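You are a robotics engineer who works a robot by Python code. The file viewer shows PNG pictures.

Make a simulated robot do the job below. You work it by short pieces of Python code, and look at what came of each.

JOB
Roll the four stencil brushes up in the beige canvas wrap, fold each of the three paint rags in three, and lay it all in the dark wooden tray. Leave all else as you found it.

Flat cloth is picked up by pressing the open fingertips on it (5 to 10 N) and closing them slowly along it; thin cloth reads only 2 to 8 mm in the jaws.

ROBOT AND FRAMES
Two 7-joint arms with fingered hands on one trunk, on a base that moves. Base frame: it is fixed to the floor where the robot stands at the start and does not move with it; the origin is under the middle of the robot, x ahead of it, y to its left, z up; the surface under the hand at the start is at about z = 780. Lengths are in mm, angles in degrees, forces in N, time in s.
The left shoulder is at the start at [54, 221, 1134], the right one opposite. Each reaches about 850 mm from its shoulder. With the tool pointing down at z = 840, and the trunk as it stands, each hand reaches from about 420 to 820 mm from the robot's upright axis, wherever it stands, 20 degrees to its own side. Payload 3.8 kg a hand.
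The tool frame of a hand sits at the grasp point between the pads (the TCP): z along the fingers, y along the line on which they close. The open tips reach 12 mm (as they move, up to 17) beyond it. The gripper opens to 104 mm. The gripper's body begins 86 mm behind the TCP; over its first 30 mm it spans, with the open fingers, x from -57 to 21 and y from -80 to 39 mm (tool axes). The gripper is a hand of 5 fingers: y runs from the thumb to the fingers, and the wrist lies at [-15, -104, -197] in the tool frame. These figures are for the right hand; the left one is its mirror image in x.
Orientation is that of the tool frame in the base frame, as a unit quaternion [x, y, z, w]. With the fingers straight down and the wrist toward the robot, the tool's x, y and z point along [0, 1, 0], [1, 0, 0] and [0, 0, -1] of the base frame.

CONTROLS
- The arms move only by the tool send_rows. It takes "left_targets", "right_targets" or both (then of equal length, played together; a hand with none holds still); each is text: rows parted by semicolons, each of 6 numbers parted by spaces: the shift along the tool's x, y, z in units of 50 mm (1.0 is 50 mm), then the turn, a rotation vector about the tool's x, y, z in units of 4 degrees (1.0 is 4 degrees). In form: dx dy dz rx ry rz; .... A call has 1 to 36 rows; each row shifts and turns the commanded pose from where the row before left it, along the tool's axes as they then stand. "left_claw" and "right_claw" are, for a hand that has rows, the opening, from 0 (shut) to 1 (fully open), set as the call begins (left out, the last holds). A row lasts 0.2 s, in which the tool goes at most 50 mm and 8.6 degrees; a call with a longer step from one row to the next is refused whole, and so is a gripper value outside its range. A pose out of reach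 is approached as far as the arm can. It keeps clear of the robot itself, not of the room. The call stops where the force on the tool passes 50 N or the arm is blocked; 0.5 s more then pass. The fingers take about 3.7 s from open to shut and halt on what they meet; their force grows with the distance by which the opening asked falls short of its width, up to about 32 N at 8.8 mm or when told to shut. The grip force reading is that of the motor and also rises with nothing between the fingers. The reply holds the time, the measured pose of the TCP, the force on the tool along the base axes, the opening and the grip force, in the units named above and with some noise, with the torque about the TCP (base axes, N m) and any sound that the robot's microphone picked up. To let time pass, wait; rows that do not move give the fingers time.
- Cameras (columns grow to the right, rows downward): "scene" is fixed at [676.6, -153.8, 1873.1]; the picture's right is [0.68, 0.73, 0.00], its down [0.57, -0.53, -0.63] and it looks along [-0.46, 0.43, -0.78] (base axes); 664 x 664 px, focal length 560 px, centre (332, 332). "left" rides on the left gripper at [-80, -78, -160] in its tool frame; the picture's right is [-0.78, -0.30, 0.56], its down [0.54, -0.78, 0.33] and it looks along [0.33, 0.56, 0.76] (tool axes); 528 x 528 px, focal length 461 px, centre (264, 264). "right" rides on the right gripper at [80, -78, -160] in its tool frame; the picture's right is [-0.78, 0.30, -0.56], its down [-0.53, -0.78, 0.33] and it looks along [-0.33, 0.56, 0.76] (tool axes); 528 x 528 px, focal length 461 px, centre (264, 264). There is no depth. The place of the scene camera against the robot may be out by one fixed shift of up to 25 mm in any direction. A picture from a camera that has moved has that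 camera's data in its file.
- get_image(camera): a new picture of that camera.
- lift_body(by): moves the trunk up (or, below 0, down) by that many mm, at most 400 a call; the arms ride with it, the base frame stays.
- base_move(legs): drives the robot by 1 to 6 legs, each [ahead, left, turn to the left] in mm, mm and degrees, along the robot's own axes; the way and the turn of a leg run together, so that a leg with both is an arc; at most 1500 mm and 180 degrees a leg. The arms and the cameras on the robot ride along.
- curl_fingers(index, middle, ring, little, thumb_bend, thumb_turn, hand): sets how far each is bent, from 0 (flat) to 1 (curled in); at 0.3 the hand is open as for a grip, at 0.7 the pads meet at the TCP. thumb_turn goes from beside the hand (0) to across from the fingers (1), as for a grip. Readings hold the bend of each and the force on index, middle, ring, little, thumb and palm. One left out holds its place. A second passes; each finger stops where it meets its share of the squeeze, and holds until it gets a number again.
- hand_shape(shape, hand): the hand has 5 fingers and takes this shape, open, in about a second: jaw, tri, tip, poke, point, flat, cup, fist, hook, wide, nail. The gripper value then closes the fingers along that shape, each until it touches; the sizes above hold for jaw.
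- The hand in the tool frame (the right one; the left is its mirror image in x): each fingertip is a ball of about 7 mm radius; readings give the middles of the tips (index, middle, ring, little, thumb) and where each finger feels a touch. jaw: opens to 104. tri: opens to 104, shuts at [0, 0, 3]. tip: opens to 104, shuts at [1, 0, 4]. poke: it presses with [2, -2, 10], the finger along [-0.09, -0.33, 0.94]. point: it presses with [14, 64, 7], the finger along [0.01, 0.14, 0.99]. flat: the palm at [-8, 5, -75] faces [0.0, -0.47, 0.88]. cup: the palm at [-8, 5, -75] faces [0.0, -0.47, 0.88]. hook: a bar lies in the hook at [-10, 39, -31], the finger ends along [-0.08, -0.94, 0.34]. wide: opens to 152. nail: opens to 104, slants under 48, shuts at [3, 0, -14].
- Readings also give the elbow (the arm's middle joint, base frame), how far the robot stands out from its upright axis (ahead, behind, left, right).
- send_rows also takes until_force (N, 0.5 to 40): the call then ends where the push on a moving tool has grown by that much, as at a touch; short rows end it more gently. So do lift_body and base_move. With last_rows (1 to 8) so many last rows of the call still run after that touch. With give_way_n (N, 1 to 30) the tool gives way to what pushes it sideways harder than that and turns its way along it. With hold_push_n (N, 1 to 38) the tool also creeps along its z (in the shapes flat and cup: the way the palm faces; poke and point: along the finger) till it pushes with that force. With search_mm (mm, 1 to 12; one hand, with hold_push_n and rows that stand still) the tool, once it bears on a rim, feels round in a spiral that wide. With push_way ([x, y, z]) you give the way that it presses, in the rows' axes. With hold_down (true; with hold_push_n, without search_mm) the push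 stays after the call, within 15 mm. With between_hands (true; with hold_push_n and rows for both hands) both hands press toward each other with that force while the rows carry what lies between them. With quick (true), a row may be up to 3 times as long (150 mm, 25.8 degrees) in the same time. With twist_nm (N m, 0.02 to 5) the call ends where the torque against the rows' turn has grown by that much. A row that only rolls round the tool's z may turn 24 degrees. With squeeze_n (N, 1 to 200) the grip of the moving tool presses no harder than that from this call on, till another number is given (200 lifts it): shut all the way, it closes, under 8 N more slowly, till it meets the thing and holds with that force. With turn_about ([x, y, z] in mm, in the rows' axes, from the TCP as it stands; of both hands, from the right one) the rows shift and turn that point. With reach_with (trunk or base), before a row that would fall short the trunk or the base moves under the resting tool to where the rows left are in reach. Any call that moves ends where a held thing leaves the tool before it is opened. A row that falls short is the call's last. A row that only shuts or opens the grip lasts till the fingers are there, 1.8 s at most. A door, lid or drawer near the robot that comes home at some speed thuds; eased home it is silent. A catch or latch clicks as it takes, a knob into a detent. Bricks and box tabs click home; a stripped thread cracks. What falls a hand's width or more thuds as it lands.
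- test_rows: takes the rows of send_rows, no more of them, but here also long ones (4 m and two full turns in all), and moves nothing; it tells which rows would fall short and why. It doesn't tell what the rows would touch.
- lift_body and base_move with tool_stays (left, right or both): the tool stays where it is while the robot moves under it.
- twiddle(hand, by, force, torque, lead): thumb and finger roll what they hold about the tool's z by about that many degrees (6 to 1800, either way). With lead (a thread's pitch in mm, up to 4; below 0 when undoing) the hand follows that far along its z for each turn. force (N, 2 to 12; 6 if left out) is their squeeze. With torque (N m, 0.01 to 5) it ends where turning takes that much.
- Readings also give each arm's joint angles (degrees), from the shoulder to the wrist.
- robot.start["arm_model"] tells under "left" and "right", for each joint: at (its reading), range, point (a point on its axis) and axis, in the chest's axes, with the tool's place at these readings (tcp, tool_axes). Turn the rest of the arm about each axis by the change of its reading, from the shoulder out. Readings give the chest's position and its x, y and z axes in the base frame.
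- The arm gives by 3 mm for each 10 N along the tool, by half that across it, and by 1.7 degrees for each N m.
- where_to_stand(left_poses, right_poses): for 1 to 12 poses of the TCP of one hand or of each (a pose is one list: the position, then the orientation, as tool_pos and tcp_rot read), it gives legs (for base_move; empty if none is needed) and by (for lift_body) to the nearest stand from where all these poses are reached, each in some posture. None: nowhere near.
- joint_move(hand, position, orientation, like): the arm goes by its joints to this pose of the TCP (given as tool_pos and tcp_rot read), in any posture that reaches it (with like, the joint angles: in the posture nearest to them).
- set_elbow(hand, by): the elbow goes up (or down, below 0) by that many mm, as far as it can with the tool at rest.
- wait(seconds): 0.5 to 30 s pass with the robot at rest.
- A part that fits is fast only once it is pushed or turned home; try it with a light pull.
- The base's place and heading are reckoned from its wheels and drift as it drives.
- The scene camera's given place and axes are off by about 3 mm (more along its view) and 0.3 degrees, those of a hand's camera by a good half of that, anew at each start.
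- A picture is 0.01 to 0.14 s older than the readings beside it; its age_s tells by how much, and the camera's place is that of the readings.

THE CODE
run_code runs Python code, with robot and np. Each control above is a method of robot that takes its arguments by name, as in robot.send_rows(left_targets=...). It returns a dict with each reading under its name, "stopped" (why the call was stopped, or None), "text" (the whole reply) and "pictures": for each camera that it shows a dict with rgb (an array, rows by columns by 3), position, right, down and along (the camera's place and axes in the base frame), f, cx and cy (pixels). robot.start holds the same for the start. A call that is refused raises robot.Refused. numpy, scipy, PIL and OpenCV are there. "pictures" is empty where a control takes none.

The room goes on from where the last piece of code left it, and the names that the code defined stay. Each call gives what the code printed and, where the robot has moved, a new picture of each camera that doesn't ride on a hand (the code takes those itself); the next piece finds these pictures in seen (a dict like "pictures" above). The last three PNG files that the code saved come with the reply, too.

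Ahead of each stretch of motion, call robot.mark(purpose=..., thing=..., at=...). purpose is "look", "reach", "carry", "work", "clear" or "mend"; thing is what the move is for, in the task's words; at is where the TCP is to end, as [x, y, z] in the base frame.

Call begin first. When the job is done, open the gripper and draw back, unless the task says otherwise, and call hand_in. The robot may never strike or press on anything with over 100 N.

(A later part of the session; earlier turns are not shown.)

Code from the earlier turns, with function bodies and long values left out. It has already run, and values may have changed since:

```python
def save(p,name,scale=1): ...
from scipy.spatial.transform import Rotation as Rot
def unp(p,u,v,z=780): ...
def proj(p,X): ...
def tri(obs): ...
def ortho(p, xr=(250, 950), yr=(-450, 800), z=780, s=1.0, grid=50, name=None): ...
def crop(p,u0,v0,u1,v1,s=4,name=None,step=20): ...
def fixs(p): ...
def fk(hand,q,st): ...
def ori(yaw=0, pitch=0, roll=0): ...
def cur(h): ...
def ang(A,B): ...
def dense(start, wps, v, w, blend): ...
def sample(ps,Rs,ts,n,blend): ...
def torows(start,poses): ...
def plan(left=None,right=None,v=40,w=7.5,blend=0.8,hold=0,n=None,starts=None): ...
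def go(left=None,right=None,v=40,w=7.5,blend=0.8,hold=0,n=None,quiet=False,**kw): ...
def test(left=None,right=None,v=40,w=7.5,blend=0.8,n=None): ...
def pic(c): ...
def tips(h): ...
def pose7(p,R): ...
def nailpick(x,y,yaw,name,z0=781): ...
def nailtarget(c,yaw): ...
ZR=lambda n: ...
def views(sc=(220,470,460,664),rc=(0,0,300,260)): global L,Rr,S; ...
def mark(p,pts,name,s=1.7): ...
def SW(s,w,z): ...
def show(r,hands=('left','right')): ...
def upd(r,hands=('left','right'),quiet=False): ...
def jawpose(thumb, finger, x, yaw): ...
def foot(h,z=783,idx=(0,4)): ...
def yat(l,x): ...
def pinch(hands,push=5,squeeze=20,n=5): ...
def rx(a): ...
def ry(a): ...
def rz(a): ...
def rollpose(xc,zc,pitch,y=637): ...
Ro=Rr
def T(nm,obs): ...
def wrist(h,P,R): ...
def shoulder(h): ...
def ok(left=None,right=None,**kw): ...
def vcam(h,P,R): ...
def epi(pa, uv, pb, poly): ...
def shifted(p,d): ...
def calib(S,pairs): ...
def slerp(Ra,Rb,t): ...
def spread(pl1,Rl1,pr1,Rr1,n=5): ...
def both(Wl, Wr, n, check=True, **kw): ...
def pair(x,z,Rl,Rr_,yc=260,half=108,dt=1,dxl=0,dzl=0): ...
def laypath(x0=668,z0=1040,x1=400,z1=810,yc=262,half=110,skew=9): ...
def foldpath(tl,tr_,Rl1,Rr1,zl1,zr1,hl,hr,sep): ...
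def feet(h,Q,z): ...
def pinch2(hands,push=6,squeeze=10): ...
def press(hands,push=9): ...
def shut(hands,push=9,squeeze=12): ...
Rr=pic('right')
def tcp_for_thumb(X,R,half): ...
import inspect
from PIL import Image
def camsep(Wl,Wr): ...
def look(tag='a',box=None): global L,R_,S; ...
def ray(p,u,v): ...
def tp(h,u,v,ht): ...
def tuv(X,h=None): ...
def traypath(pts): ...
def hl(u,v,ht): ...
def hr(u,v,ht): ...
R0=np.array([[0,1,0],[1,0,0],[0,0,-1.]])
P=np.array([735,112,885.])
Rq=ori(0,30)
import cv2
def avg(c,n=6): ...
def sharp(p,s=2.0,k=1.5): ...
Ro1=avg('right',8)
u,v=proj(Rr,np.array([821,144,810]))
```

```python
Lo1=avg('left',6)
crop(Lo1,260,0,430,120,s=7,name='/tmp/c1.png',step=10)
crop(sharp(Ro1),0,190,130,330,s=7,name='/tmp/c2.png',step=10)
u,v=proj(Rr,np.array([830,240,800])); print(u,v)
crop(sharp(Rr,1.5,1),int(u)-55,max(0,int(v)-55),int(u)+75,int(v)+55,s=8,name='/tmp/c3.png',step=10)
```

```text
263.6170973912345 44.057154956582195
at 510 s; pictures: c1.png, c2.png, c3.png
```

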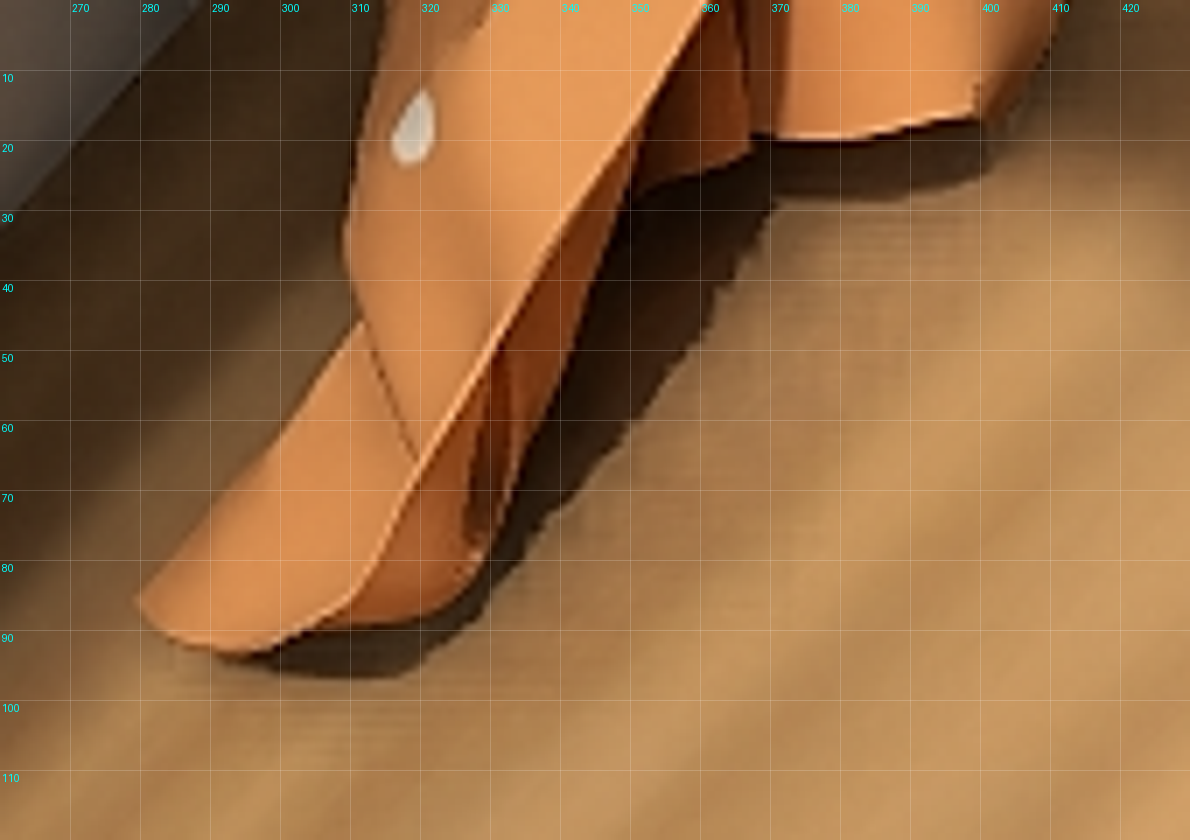

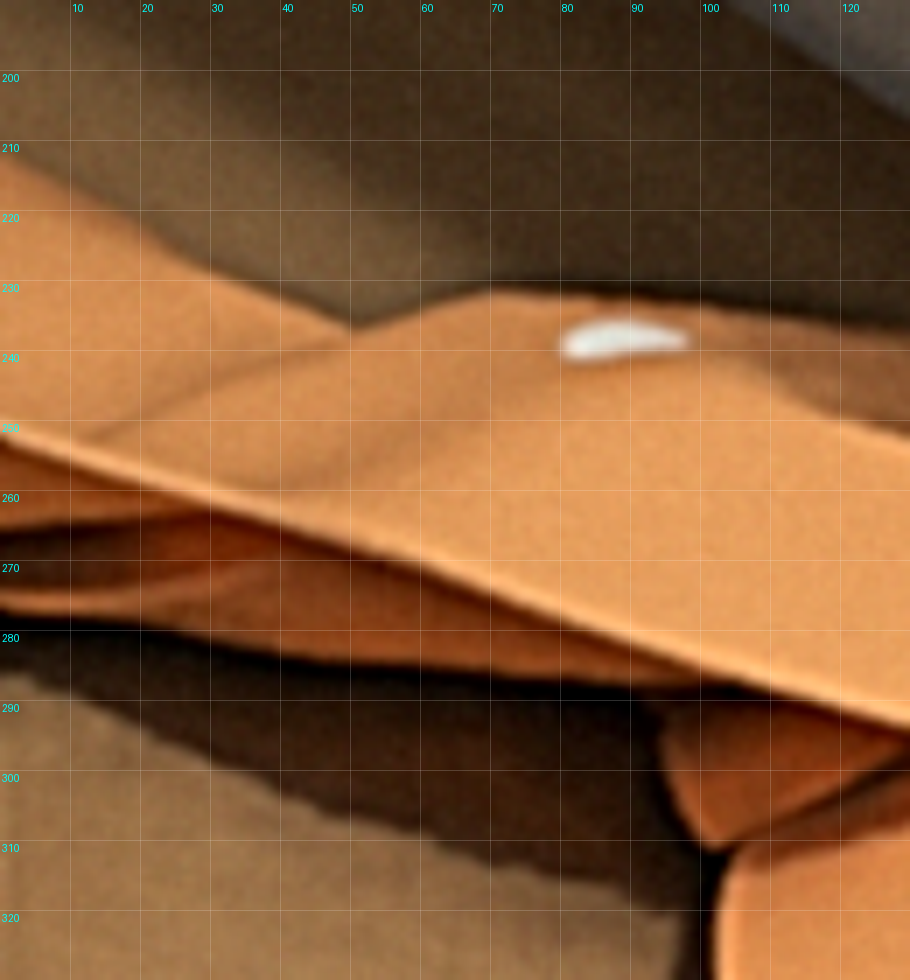

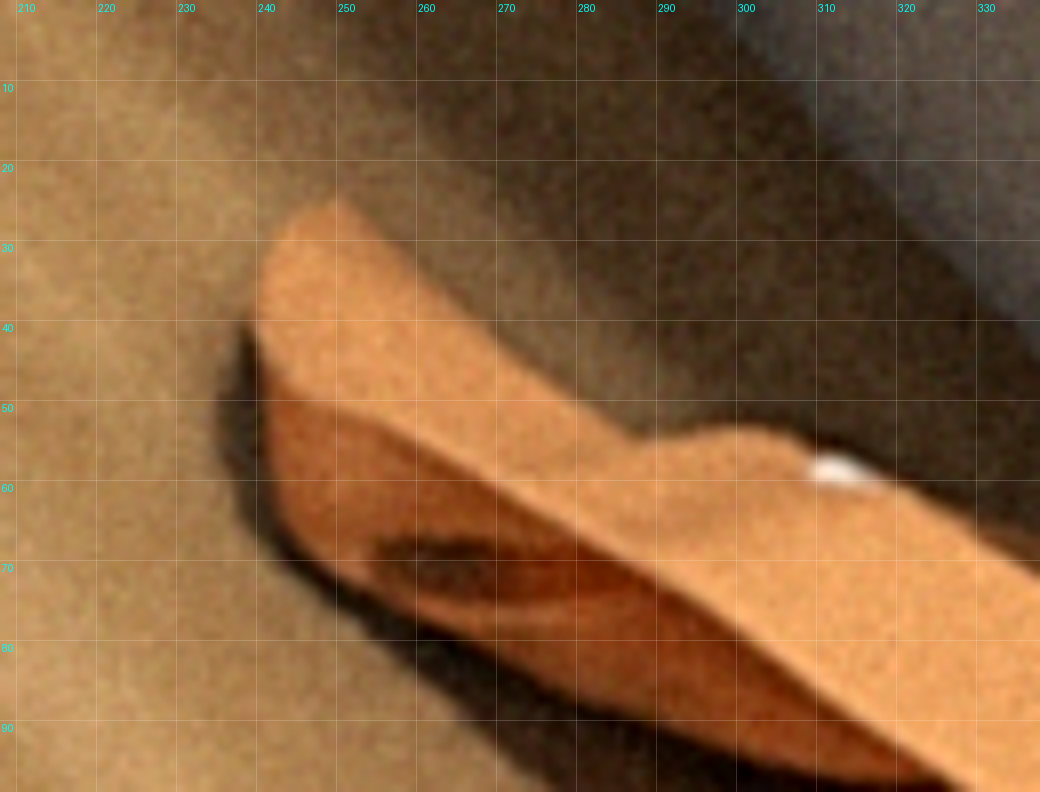

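```python
from scipy.optimize import least_squares
def moved(p,d):
    q=dict(p); Rz=Rot.from_euler('z',d[2],degrees=True).as_matrix(); c=np.array([830,150,0.])
    q['position']=Rz@(np.array(p['position'])-c)+c+np.array([d[0],d[1],0])
    for k_ in ('right','down','along'): q[k_]=Rz@np.array(p[k_])
    return q
def spot(p,u,v):
    a=p['rgb'][int(v)-14:int(v)+14,int(u)-16:int(u)+16].astype(float); w=np.clip(a[...,2]-150,0,None); yy,xx=np.mgrid[:w.shape[0],:w.shape[1]]
    return (int(u)-16+(w*xx).sum()/w.sum()+.5,int(v)-14+(w*yy).sum()/w.sum()+.5)
feat={'C1':[(202,368.5),(211.5,363.5),(367.5,173.5)],'C1b':[(195,356.5),(208.5,350),(365,162)],'turn':[(212.5,326),(223.5,328),(384,143)],
      'sh':[(192.5,329),(209,332.5),(369,145.5)],'kink':[(110,355),(139.5,332),(312.5,142)],'low':[(102,311),(139,304.5),(311.5,114)]}
def res(d,pr=False):
    out=[]
    for k_,(a_,b_,c_) in feat.items():
        X,e=tri([(Ro1,*a_),(moved(Ro,d),*b_),(moved(Rr,d),*c_)]); 
        ee=np.concatenate([proj(p,X)-np.array(uv) for p,uv in ((Ro1,a_),(moved(Ro,d),b_),(moved(Rr,d),c_))]); out+=list(ee)
        if k_=='C1': out.append((X[2]-785)*0.5)
        if pr: print(k_,X.round(1),ee.round(1))
    return np.r_[out,d[2]*1.0]
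s_=least_squares(res,[0,0,0]); print(s_.x); res(s_.x,True); dd=s_.x
RoM,RrM=moved(Ro,dd),moved(Rr,dd)
```

```text
[-1.65974025 -9.30107129 -0.19161656]
C1 [828.2  80.6 785.4] [-0.3  0.1 -0.   0.3  0.3 -0.4]
C1b [827.6  91.  792.9] [ 0.4 -0.8 -1.5  1.   1.1 -0.3]
turn [838.3  92.5 813.6] [ 0.3 -0.1 -0.3  0.4  0.1 -0.3]
sh [848.1  97.6 795.7] [ 0.6  0.5  0.1  0.6 -0.3 -1.1]
kink [794.6 144.4 788.8] [-0.2  0.  -0.1  0.5  0.3 -0.4]
low [824.2 159.5 789.1] [-0.6  0.4  0.4  0.2  0.1 -0.4]
at 510 s; pictures: none, as the robot has not moved
```

```python
def trace(p,guess,w=4):
    g=cv2.GaussianBlur(p['rgb'][...,1].astype(np.float32),(0,0),0.7); pts=[]
    guess=np.array(guess,float)
    for u in np.arange(guess[0,0],guess[-1,0],4).astype(int):
        v0=int(round(np.interp(u,guess[:,0],guess[:,1]))); col=g[v0-w:v0+w+2,u]; d=col[:-1]-col[1:]; i=int(np.clip(d.argmax(),1,len(d)-2))
        off=0.5*(d[i-1]-d[i+1])/(d[i-1]-2*d[i]+d[i+1]-1e-6)
        pts.append((u+.5,v0-w+i+1+np.clip(off,-1,1)))
    return np.array(pts)
e1=trace(Ro1,[(2,253),(40,265),(80,280),(110,288),(140,296),(160,302),(180,314),(200,321),(210,325)])
e2=trace(Ro,[(128,271),(152,284),(181,298),(200,312),(220,325)])
e3=trace(Rr,[(246,50),(256,54),(290,73),(326,99),(353,114),(368,130),(381,141)])
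for uv in e1[::4]:
    print(uv.round(),epi(Ro1,uv,RoM,e2),epi(Ro1,uv,RrM,e3))
print('left tip',T('C2',[(RrM,250.5,24.5),(RoM,100/1.5,336/1.5)]))
```

```text
[  2. 254.] (array([933., 239., 701.]), np.float64(50.1)) (array([807., 222., 804.]), np.float64(0.0))
[ 18. 259.] (array([908., 224., 725.]), np.float64(39.7)) (array([807., 214., 807.]), np.float64(0.1))
[ 34. 263.] (array([882., 211., 750.]), np.float64(29.5)) (array([807., 206., 809.]), np.float64(0.1))
[ 50. 268.] (array([857., 199., 773.]), np.float64(19.6)) (array([806., 198., 813.]), np.float64(0.1))
[ 66. 273.] (array([830., 189., 796.]), np.float64(10.1)) (array([806., 190., 815.]), np.float64(0.0))
[ 82. 279.] (array([805., 181., 818.]), np.float64(1.1)) (array([808., 181., 815.]), np.float64(0.0))
[ 98. 285.] (array([803., 173., 821.]), np.float64(0.1)) (array([811., 172., 815.]), np.float64(0.1))
[114. 290.] (array([806., 164., 822.]), np.float64(0.0)) (array([814., 163., 816.]), np.float64(0.1))
[130. 294.] (array([809., 155., 823.]), np.float64(0.1)) (array([817., 153., 817.]), np.float64(0.0))
[146. 298.] (array([813., 146., 824.]), np.float64(0.1)) (array([819., 144., 819.]), np.float64(0.0))
[162. 303.] (array([814., 136., 825.]), np.float64(0.0)) (array([825., 133., 818.]), np.float64(0.0))
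[178. 313.] (array([817., 124., 824.]), np.float64(0.1)) (array([827., 120., 816.]), np.float64(0.1))
[194. 318.] (array([823., 111., 822.]), np.float64(0.0)) (array([834., 108., 814.]), np.float64(0.1))
C2 [845. 251. 794.] [[-0.5, 0.7], [0.5, -0.7]]
left tip [844.51305098 250.89776946 794.00467371]
at 510 s; pictures: none, as the robot has not moved
```

```python
Rq=ori(18,55); P=np.array([772,98,888.])
print(ok(right=[(P,Rq)]), wrist('right',P,Rq), shoulder('right'))
robot.mark(purpose='reach',thing='orange paint rag',at=[844,121,823])
r=go(right=[(P,Rq)])
Ro2=avg('right',4)
r=upd(robot.lift_body(by=-62))
Ro3=avg('right',6)
print(shoulder('right'),r['right_elbow'],r['left_elbow'])
Image.fromarray(np.hstack([sharp(Ro2)['rgb'],sharp(Ro3)['rgb']])).resize((1584,792),Image.LANCZOS).save('/tmp/c1.png')
```

```text
(True, 'every row is in reach') [566.4280815   15.43370132 915.80274536] [  37.09328329   94.67806179 1136.86277423]
t 511.9 stopped: None
  right [772.1, 98.1, 887.2] y [0.55 0.18 0.82] z [ 0.78  0.26 -0.58] F [-0.2, 0.3, 0.6] open 30.4 grip 0.0
t 513.2 stopped: None
  left [548.6, 379.9, 851.3] y [ 0.97 -0.23  0.09] z [ 0.08 -0.05 -1.  ] F [-0.5, 0.0, 0.2] open 21.1 grip 0.1
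  right [771.4, 98.2, 827.3] y [0.55 0.18 0.82] z [ 0.78  0.26 -0.58] F [-0.3, 0.2, 0.3] open 30.4 grip 0.2
[  60.35669333   94.29356439 1067.35717497] [242.9, -44.0, 883.1] [259.0, 652.9, 875.1]
at 513 s; pictures: scene, c1.png
```

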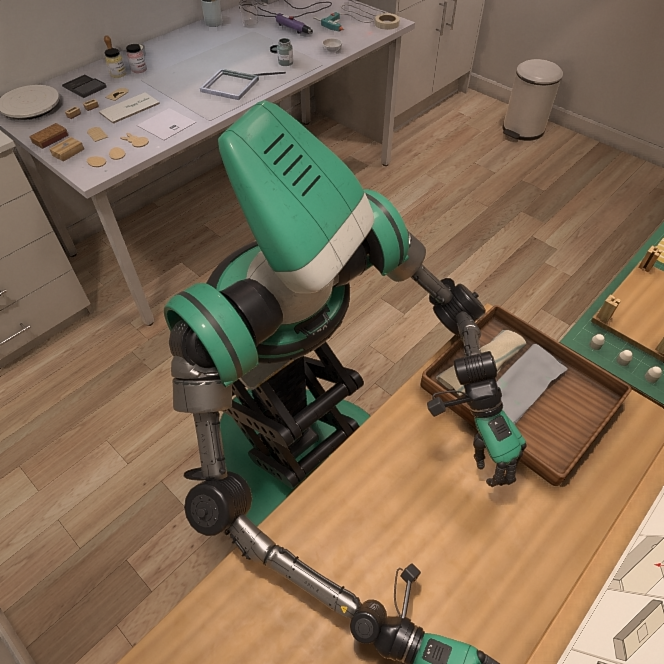

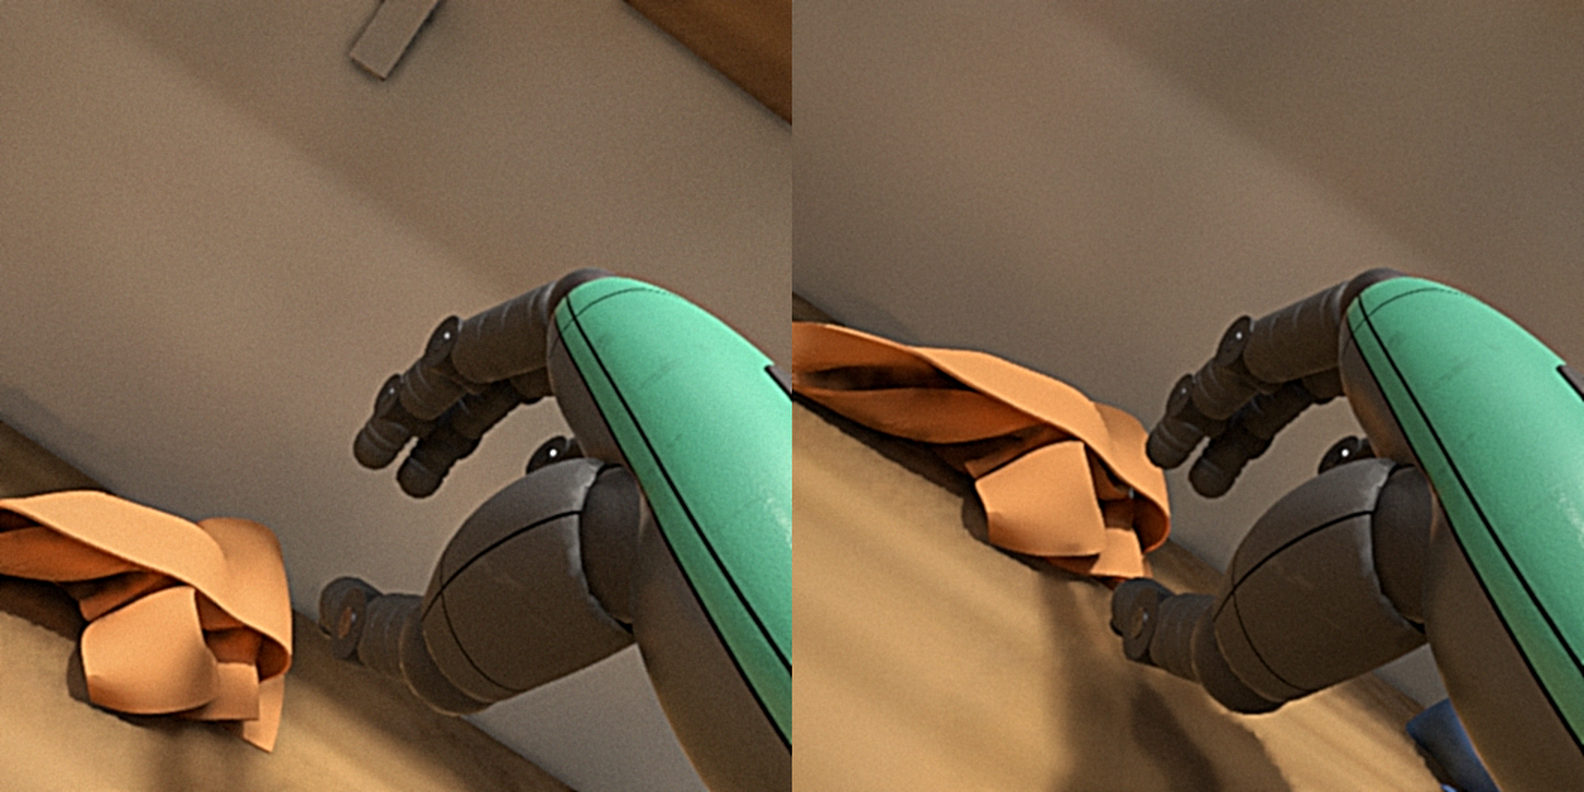

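```python
crop(sharp(Ro3),120,230,280,400,s=6,name='/tmp/c1.png',step=10)
crop(sharp(Ro2),50,335,210,505,s=6,name='/tmp/c2.png',step=10)
```

```text
at 513 s; pictures: c1.png, c2.png
```

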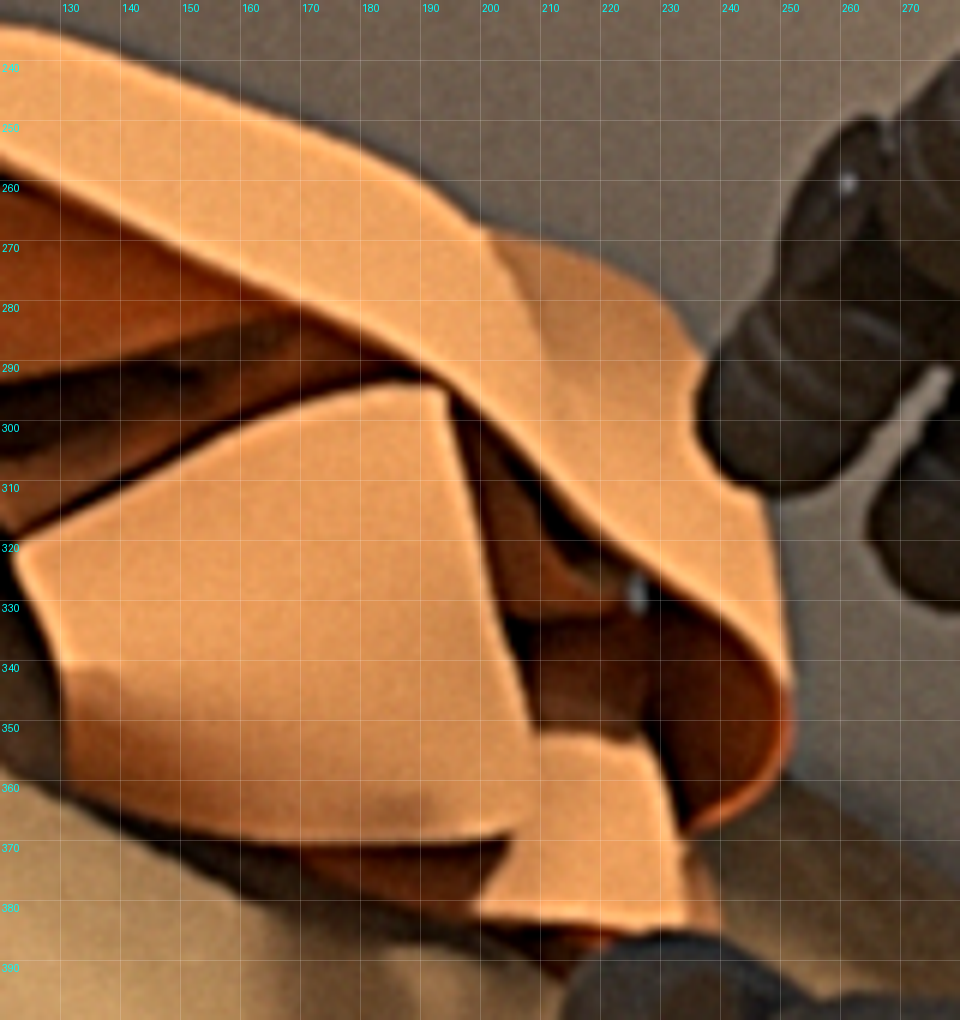

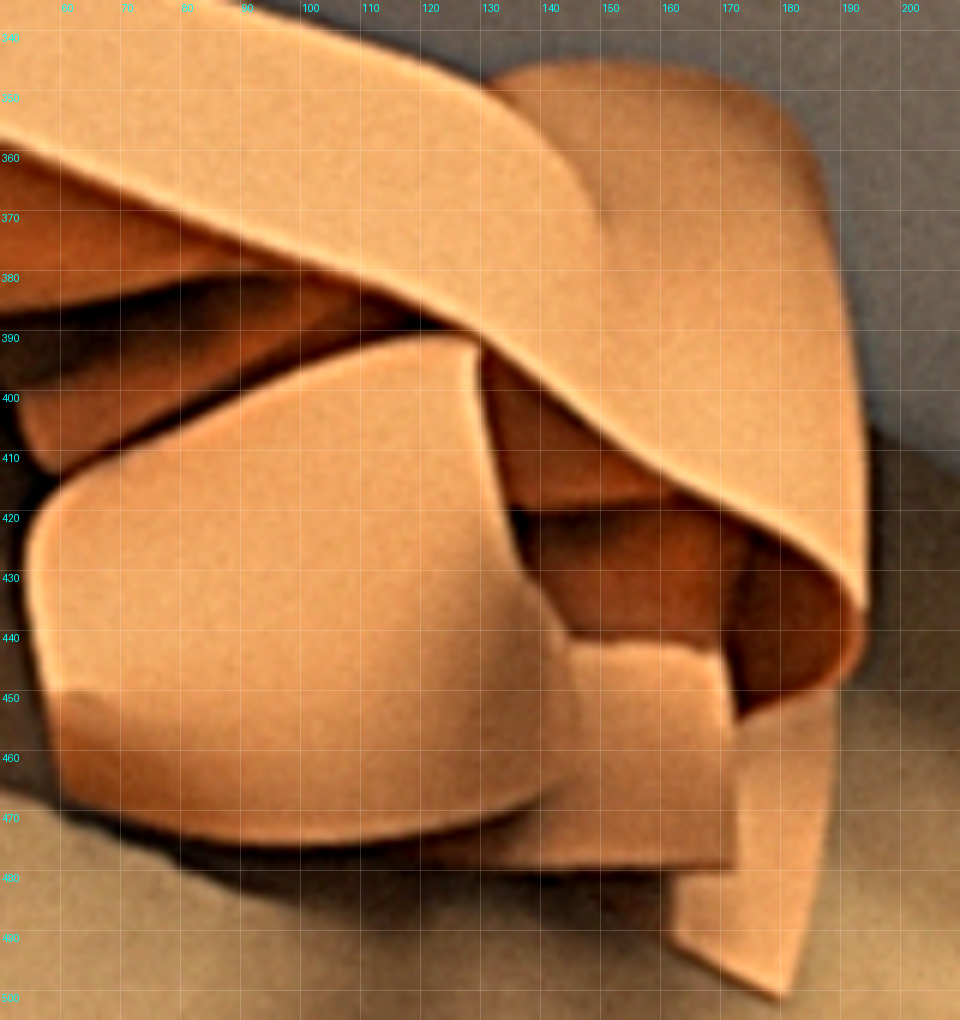

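```python
f2=trace(Ro2,[(52,359),(90,376),(110,382),(130,391),(160,414),(180,424),(191,432)])
f3=trace(Ro3,[(122,258),(170,281),(193,293),(220,320),(240,332),(249,342)])
for uv in f3[::3]:
    print(uv.round(),epi(Ro3,uv,Ro2,f2),epi(Ro3,uv,Ro1,e1))
T('C1b',[(Ro3,234.5,384),(Ro2,172.5,480),(Ro1,195,356.5)])
T('tip',[(Ro3,194,295),(Ro2,129.5,392),(Ro1,161.5,303)])
T('sh2',[(Ro3,227,353),(Ro2,170,444),(Ro1,192.5,329)])
T('sh3',[(Ro3,208.5,352),(Ro2,145,442),(Ro1,172,329.5)])
```

```text
[122. 258.] (array([814., 175., 820.]), np.float64(0.1)) (array([803., 172., 821.]), np.float64(0.2))
[134. 264.] (array([814., 168., 821.]), np.float64(0.1)) (array([805., 167., 822.]), np.float64(0.0))
[146. 270.] (array([816., 162., 821.]), np.float64(0.1)) (array([807., 160., 823.]), np.float64(0.2))
[158. 276.] (array([818., 156., 822.]), np.float64(0.1)) (array([809., 154., 823.]), np.float64(0.1))
[170. 281.] (array([820., 149., 823.]), np.float64(0.1)) (array([811., 148., 824.]), np.float64(0.1))
[182. 286.] (array([822., 143., 824.]), np.float64(0.1)) (array([813., 142., 825.]), np.float64(0.0))
[194. 293.] (array([825., 136., 824.]), np.float64(0.1)) (array([814., 135., 825.]), np.float64(0.2))
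[206. 305.] (array([828., 127., 822.]), np.float64(0.1)) (array([816., 127., 824.]), np.float64(0.1))
[218. 317.] (array([834., 118., 819.]), np.float64(0.1)) (array([821., 118., 821.]), np.float64(0.0))
[230. 326.] (array([838., 110., 818.]), np.float64(0.0)) (array([826., 110., 820.]), np.float64(0.2))
[242. 334.] (array([842., 101., 818.]), np.float64(0.0)) (array([830., 102., 819.]), np.float64(0.1))
C1b [825.  91. 796.] [[0.5, 0.0], [-3.6, 1.0], [2.4, -0.7]]
tip [817. 135. 824.] [[0.7, -0.7], [-3.3, 2.0], [2.1, -1.1]]
sh2 [836. 102. 806.] [[2.1, -0.1], [-4.0, 1.4], [1.5, -1.0]]
sh3 [832. 113. 801.] [[-1.7, -1.5], [-2.6, 2.8], [3.4, -1.0]]
at 513 s; pictures: none, as the robot has not moved
```

```python
Rq=cur('right')[1]; P=np.array([844,115,827.5])
print(ok(right=[(P,Rq)]))
robot.mark(purpose='reach',thing='orange paint rag',at=P.tolist())
r=go(right=[(P-np.array([25,6,0]),Rq),(P,Rq)],n=8,until_force=4)
Ro4=avg('right',4); crop(sharp(Ro4),100,220,340,450,s=4,name='/tmp/c1.png',step=20); print(tips('right').round())
```

```text
(True, 'every row is in reach')
t 517.0 stopped: None
  right [845.0, 115.4, 826.4] y [0.55 0.17 0.82] z [ 0.78  0.25 -0.58] F [-0.1, 0.3, 0.3] open 30.4 grip 0.1
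[[858. 128. 843.]
 [864. 112. 842.]
 [806.  76. 853.]
 [804.  65. 855.]
 [834. 113. 805.]]
at 517 s; pictures: scene, c1.png
```

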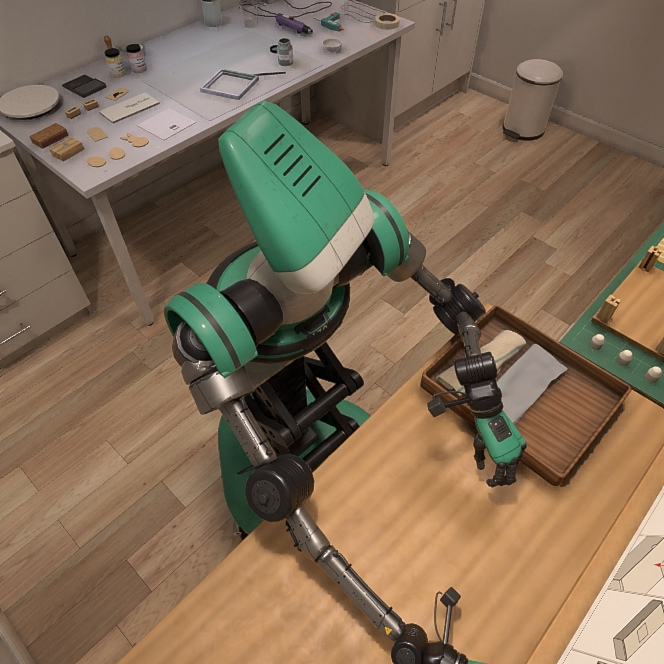

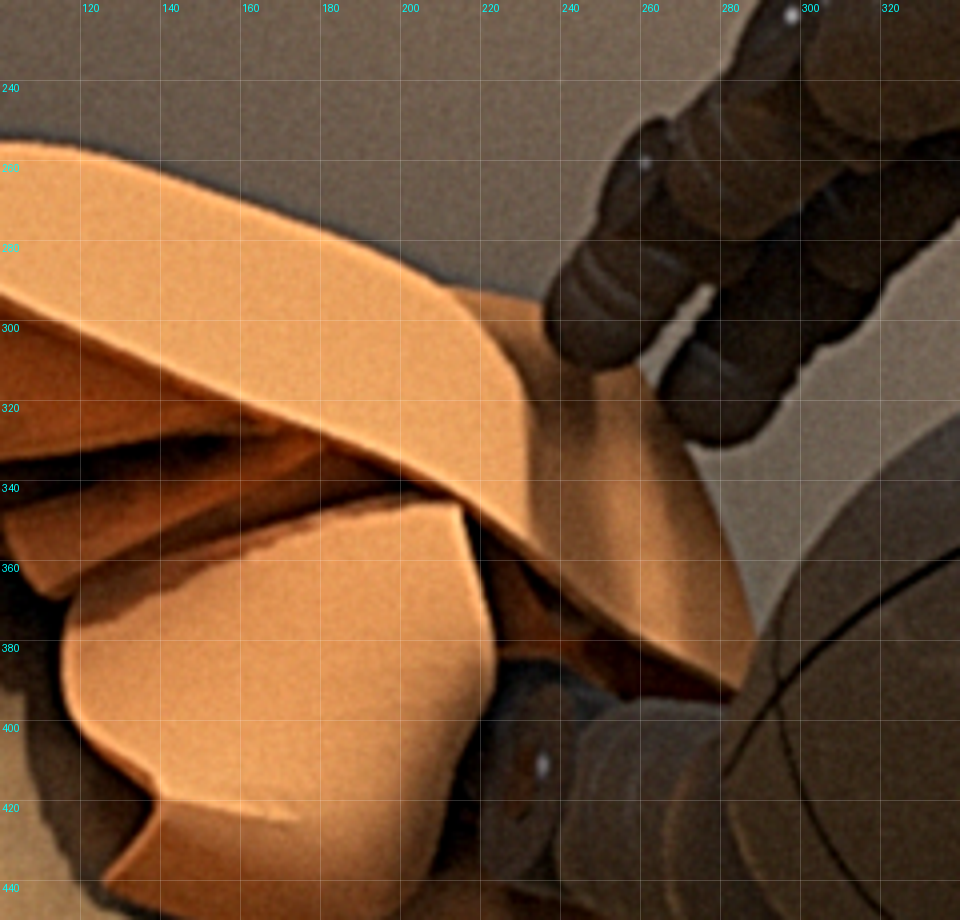

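```python
f4=trace(Ro4,[(102,295),(160,321),(215,344),(250,374),(280,391)])
for uv in f4[-24::3]:
    print(uv.round(),epi(Ro4,uv,Ro2,f2),epi(Ro4,uv,Ro1,e1),epi(Ro4,uv,Ro3,f3))
print([proj(Ro4,t).round() for t in tips('right')[[0,1,4]]],proj(Ro4,cur('right')[0]))
```

```text
[186. 330.] (array([839., 143., 817.]), np.float64(0.1)) (array([816., 143., 822.]), np.float64(0.1)) (array([786., 142., 828.]), np.float64(0.0))
[198. 335.] (array([839., 138., 819.]), np.float64(0.0)) (array([817., 138., 823.]), np.float64(0.1)) (array([790., 138., 828.]), np.float64(0.0))
[210. 341.] (array([835., 133., 820.]), np.float64(0.1)) (array([816., 133., 823.]), np.float64(0.2)) (array([792., 134., 828.]), np.float64(0.0))
[222. 349.] (array([833., 127., 820.]), np.float64(0.1)) (array([817., 128., 823.]), np.float64(0.1)) (array([809., 129., 825.]), np.float64(0.0))
[234. 363.] (array([840., 120., 817.]), np.float64(0.1)) (array([820., 122., 821.]), np.float64(0.1)) (array([800., 124., 825.]), np.float64(0.0))
[246. 370.] (array([838., 115., 818.]), np.float64(0.1)) (array([822., 117., 821.]), np.float64(0.0)) (array([828., 116., 820.]), np.float64(0.0))
[258. 378.] (array([842., 108., 817.]), np.float64(0.1)) (array([826., 111., 820.]), np.float64(0.1)) (array([830., 110., 819.]), np.float64(0.1))
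[270. 385.] (array([843., 102., 817.]), np.float64(0.0)) (array([828., 105., 820.]), np.float64(0.1)) (array([838., 103., 818.]), np.float64(0.0))
[array([254., 297.]), array([282., 316.]), array([232., 401.])] [256.47063215 347.79175511]
at 517 s; pictures: none, as the robot has not moved
```

```python
robot.mark(purpose='reach',thing='orange paint rag',at=[844,112,828])
p,Rq=cur('right')
r=go(right=[(np.array([843,112,828.]),Rq)],n=1,hold=3,right_claw=0,squeeze_n=12)
print(r['right_fingertips'],r['right_finger forces'])
Ro5=avg('right',4); crop(sharp(Ro5),100,220,340,450,s=4,name='/tmp/c1.png',step=20)
```

```text
t 518.2 stopped: None
  right [843.2, 111.8, 827.7] y [0.55 0.17 0.82] z [ 0.78  0.25 -0.58] F [-0.1, 0.6, 0.39] open 4.0 grip 0.0
[[9.7, 10.6, 4.3], [-9.1, 6.9, 3.7], [-25.7, -7.1, -55.8], [-35.3, -8.1, -61.3], [0.3, -10.1, 2.9]] [0.0, 0.1, 0.1, 0.0, 0.0, 0.0]
at 519 s; pictures: scene, c1.png
```

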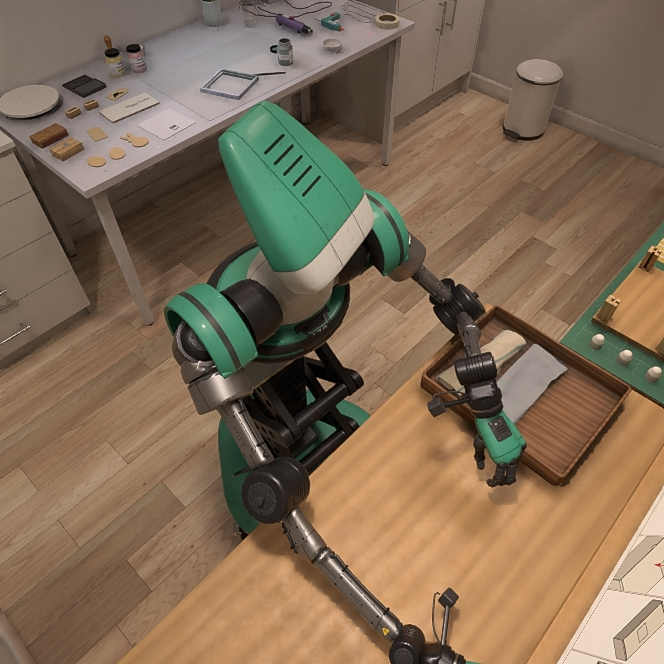

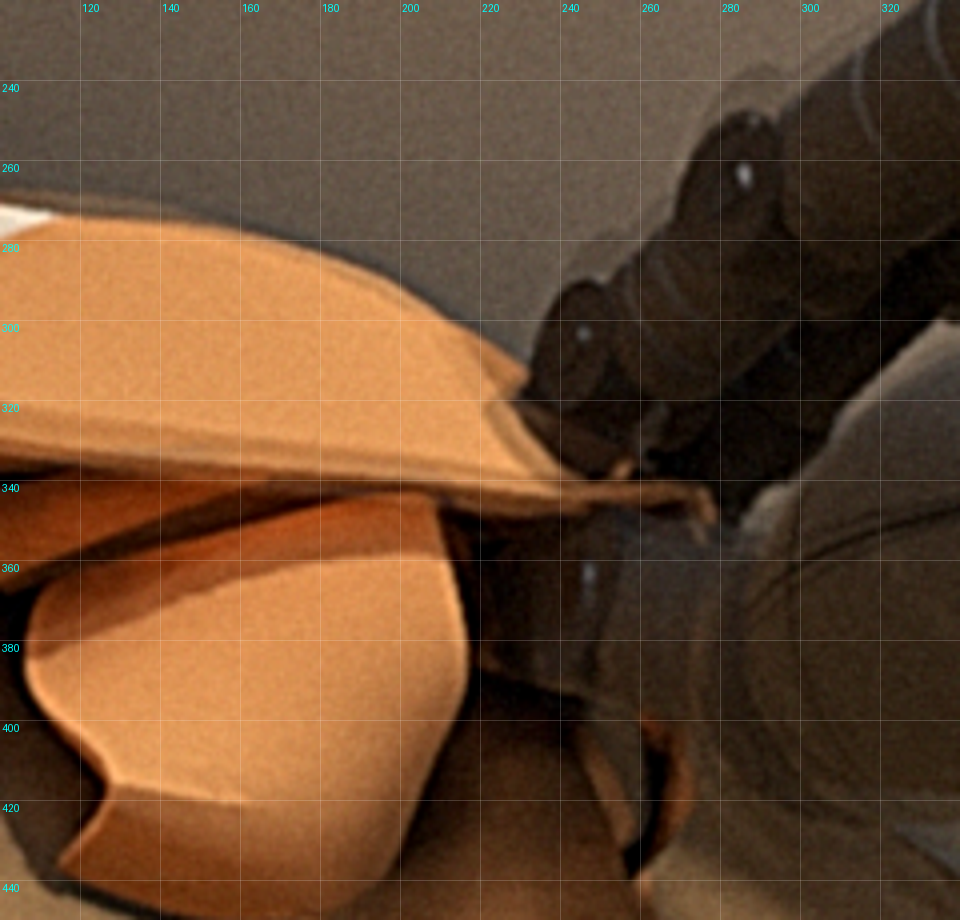

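```python
W=[(np.array([825,110,865.]),ori(18,52)),(np.array([740,120,960.]),ori(15,42)),(np.array([640,145,1030.]),ori(12,32)),(np.array([590,160,1060.]),ori(10,28))]
print(ok(right=W,v=28))
robot.mark(purpose='carry',thing='orange paint rag',at=[590,160,1122])
r=go(right=W,v=28)
r=upd(robot.lift_body(by=62))
print(r['right_fingertips'])
look(box=(330,380,600,664))
```

```text
(True, 'every row is in reach')
t 522.4 stopped: None
  right [588.3, 159.4, 1059.5] y [0.87 0.16 0.48] z [ 0.47  0.08 -0.88] F [-0.3, 0.3, 0.3] open 0.0 grip 12.5
t 524.0 stopped: None
  left [549.2, 379.8, 910.6] y [ 0.97 -0.24  0.08] z [ 0.08 -0.04 -1.  ] F [0.0, -0.4, 0.0] open 21.1 grip 0.0
  right [589.8, 159.0, 1119.8] y [0.87 0.15 0.47] z [ 0.46  0.08 -0.88] F [-0.3, 0.6, 0.0] open 0.0 grip 12.0
[[10.2, 2.4, 3.6], [-8.2, 3.8, 6.6], [-25.0, -4.4, -66.7], [-36.7, -5.4, -70.9], [0.9, -7.9, 4.4]]
at 526 s; pictures: scene, s.png, h.png
```

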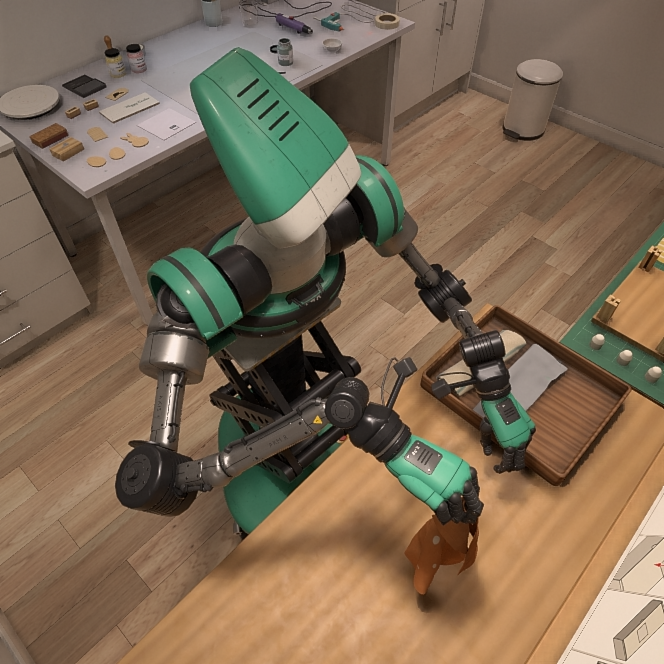

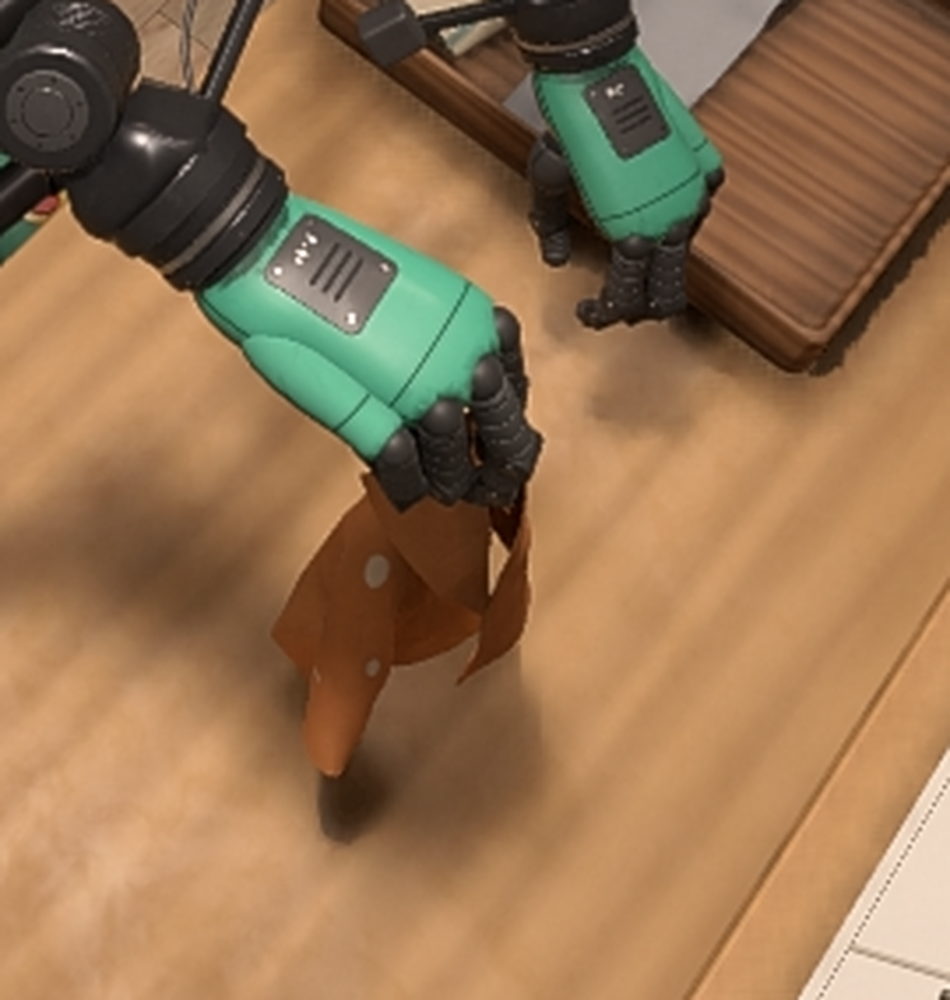

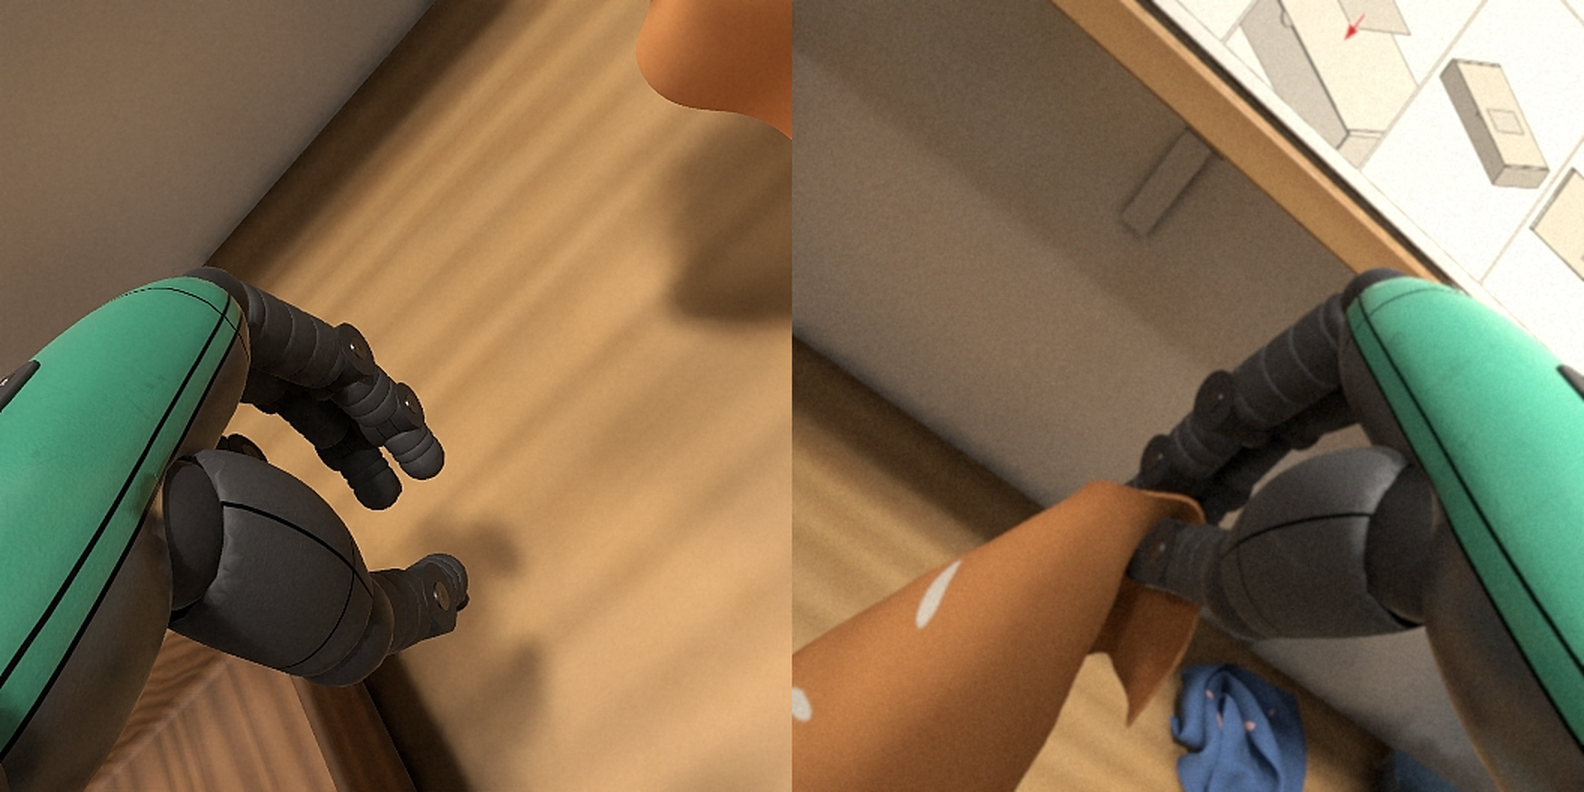

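```python
S=avg('scene',6); R_=avg('right',4)
def enh(p,g=0.7):
    q=dict(p); q['rgb']=(255*(p['rgb']/255.)**g).astype(np.uint8); return q
crop(enh(sharp(S,1.0,0.8)),395,490,500,615,s=9,name='/tmp/c1.png',step=10)
crop(enh(sharp(R_)),130,300,320,528,s=4.5,name='/tmp/c2.png',step=20)
```

```text
at 526 s; pictures: c1.png, c2.png
```

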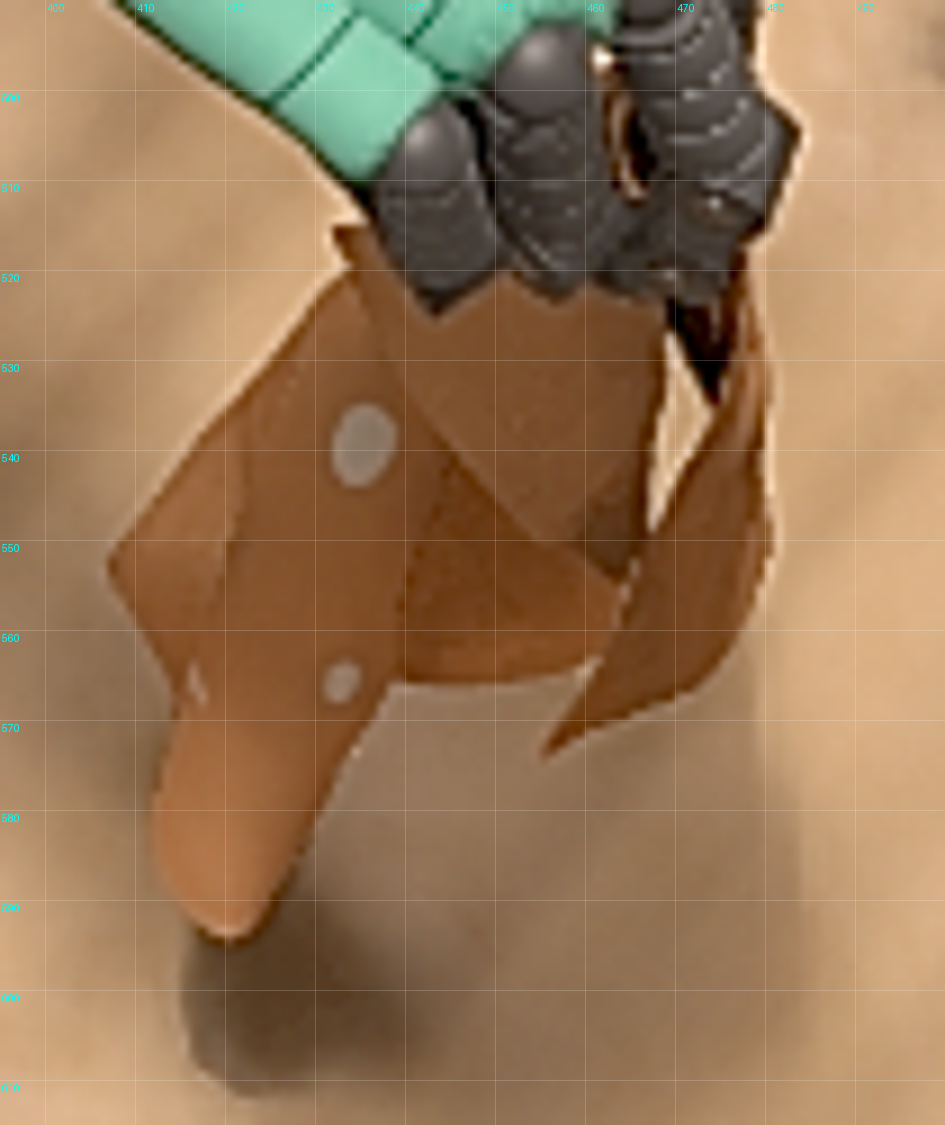

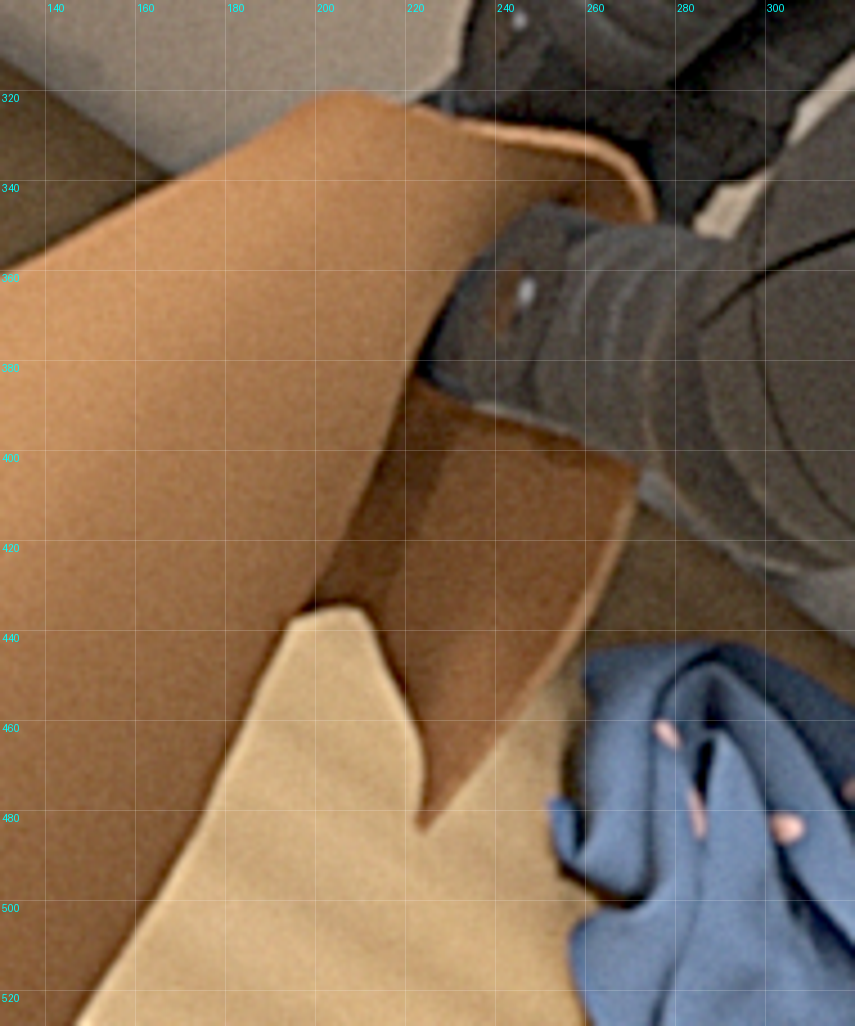

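```python
DS=np.array([-11.5,-17.6,0]); DSL=np.array([-3.3,-8.8,0])
SR=shifted(S,DS); SL=shifted(S,DSL)
for uv in [(455,574.5),(464.5,555),(432,515),(407,553),(420,595)]:
    X=T(str(uv),[(SR,*uv),(R_,223,485)]); print('   dist from pinch',np.linalg.norm(X-cur('right')[0]).round())
print(proj(SR,cur('right')[0]),[proj(SL,t).round(1) for t in tips('left')[[0,1,4]]])
crop(S,475,435,535,485,s=12,name='/tmp/c1.png',step=10)
```

```text
(455, 574.5) [ 625.  109. 1014.] [[-7.6, 0.5], [-5.4, -19.2]]
   dist from pinch 122.0
(464.5, 555) [ 613.  126. 1037.] [[-13.7, 0.8], [-9.6, -37.6]]
   dist from pinch 92.0
(432, 515) [ 561.  136. 1078.] [[-0.1, 0.1], [-0.2, -0.4]]
   dist from pinch 56.0
(407, 553) [ 580.  100. 1037.] [[14.7, -1.5], [16.1, 44.2]]
   dist from pinch 102.0
(420, 595) [624.  79. 990.] [[11.1, -1.0], [9.2, 26.5]]
   dist from pinch 156.0
[462.57181999 507.52822547] [array([495.2, 467.4]), array([502.1, 462.3]), array([486.5, 450.8])]
at 526 s; pictures: c1.png
```

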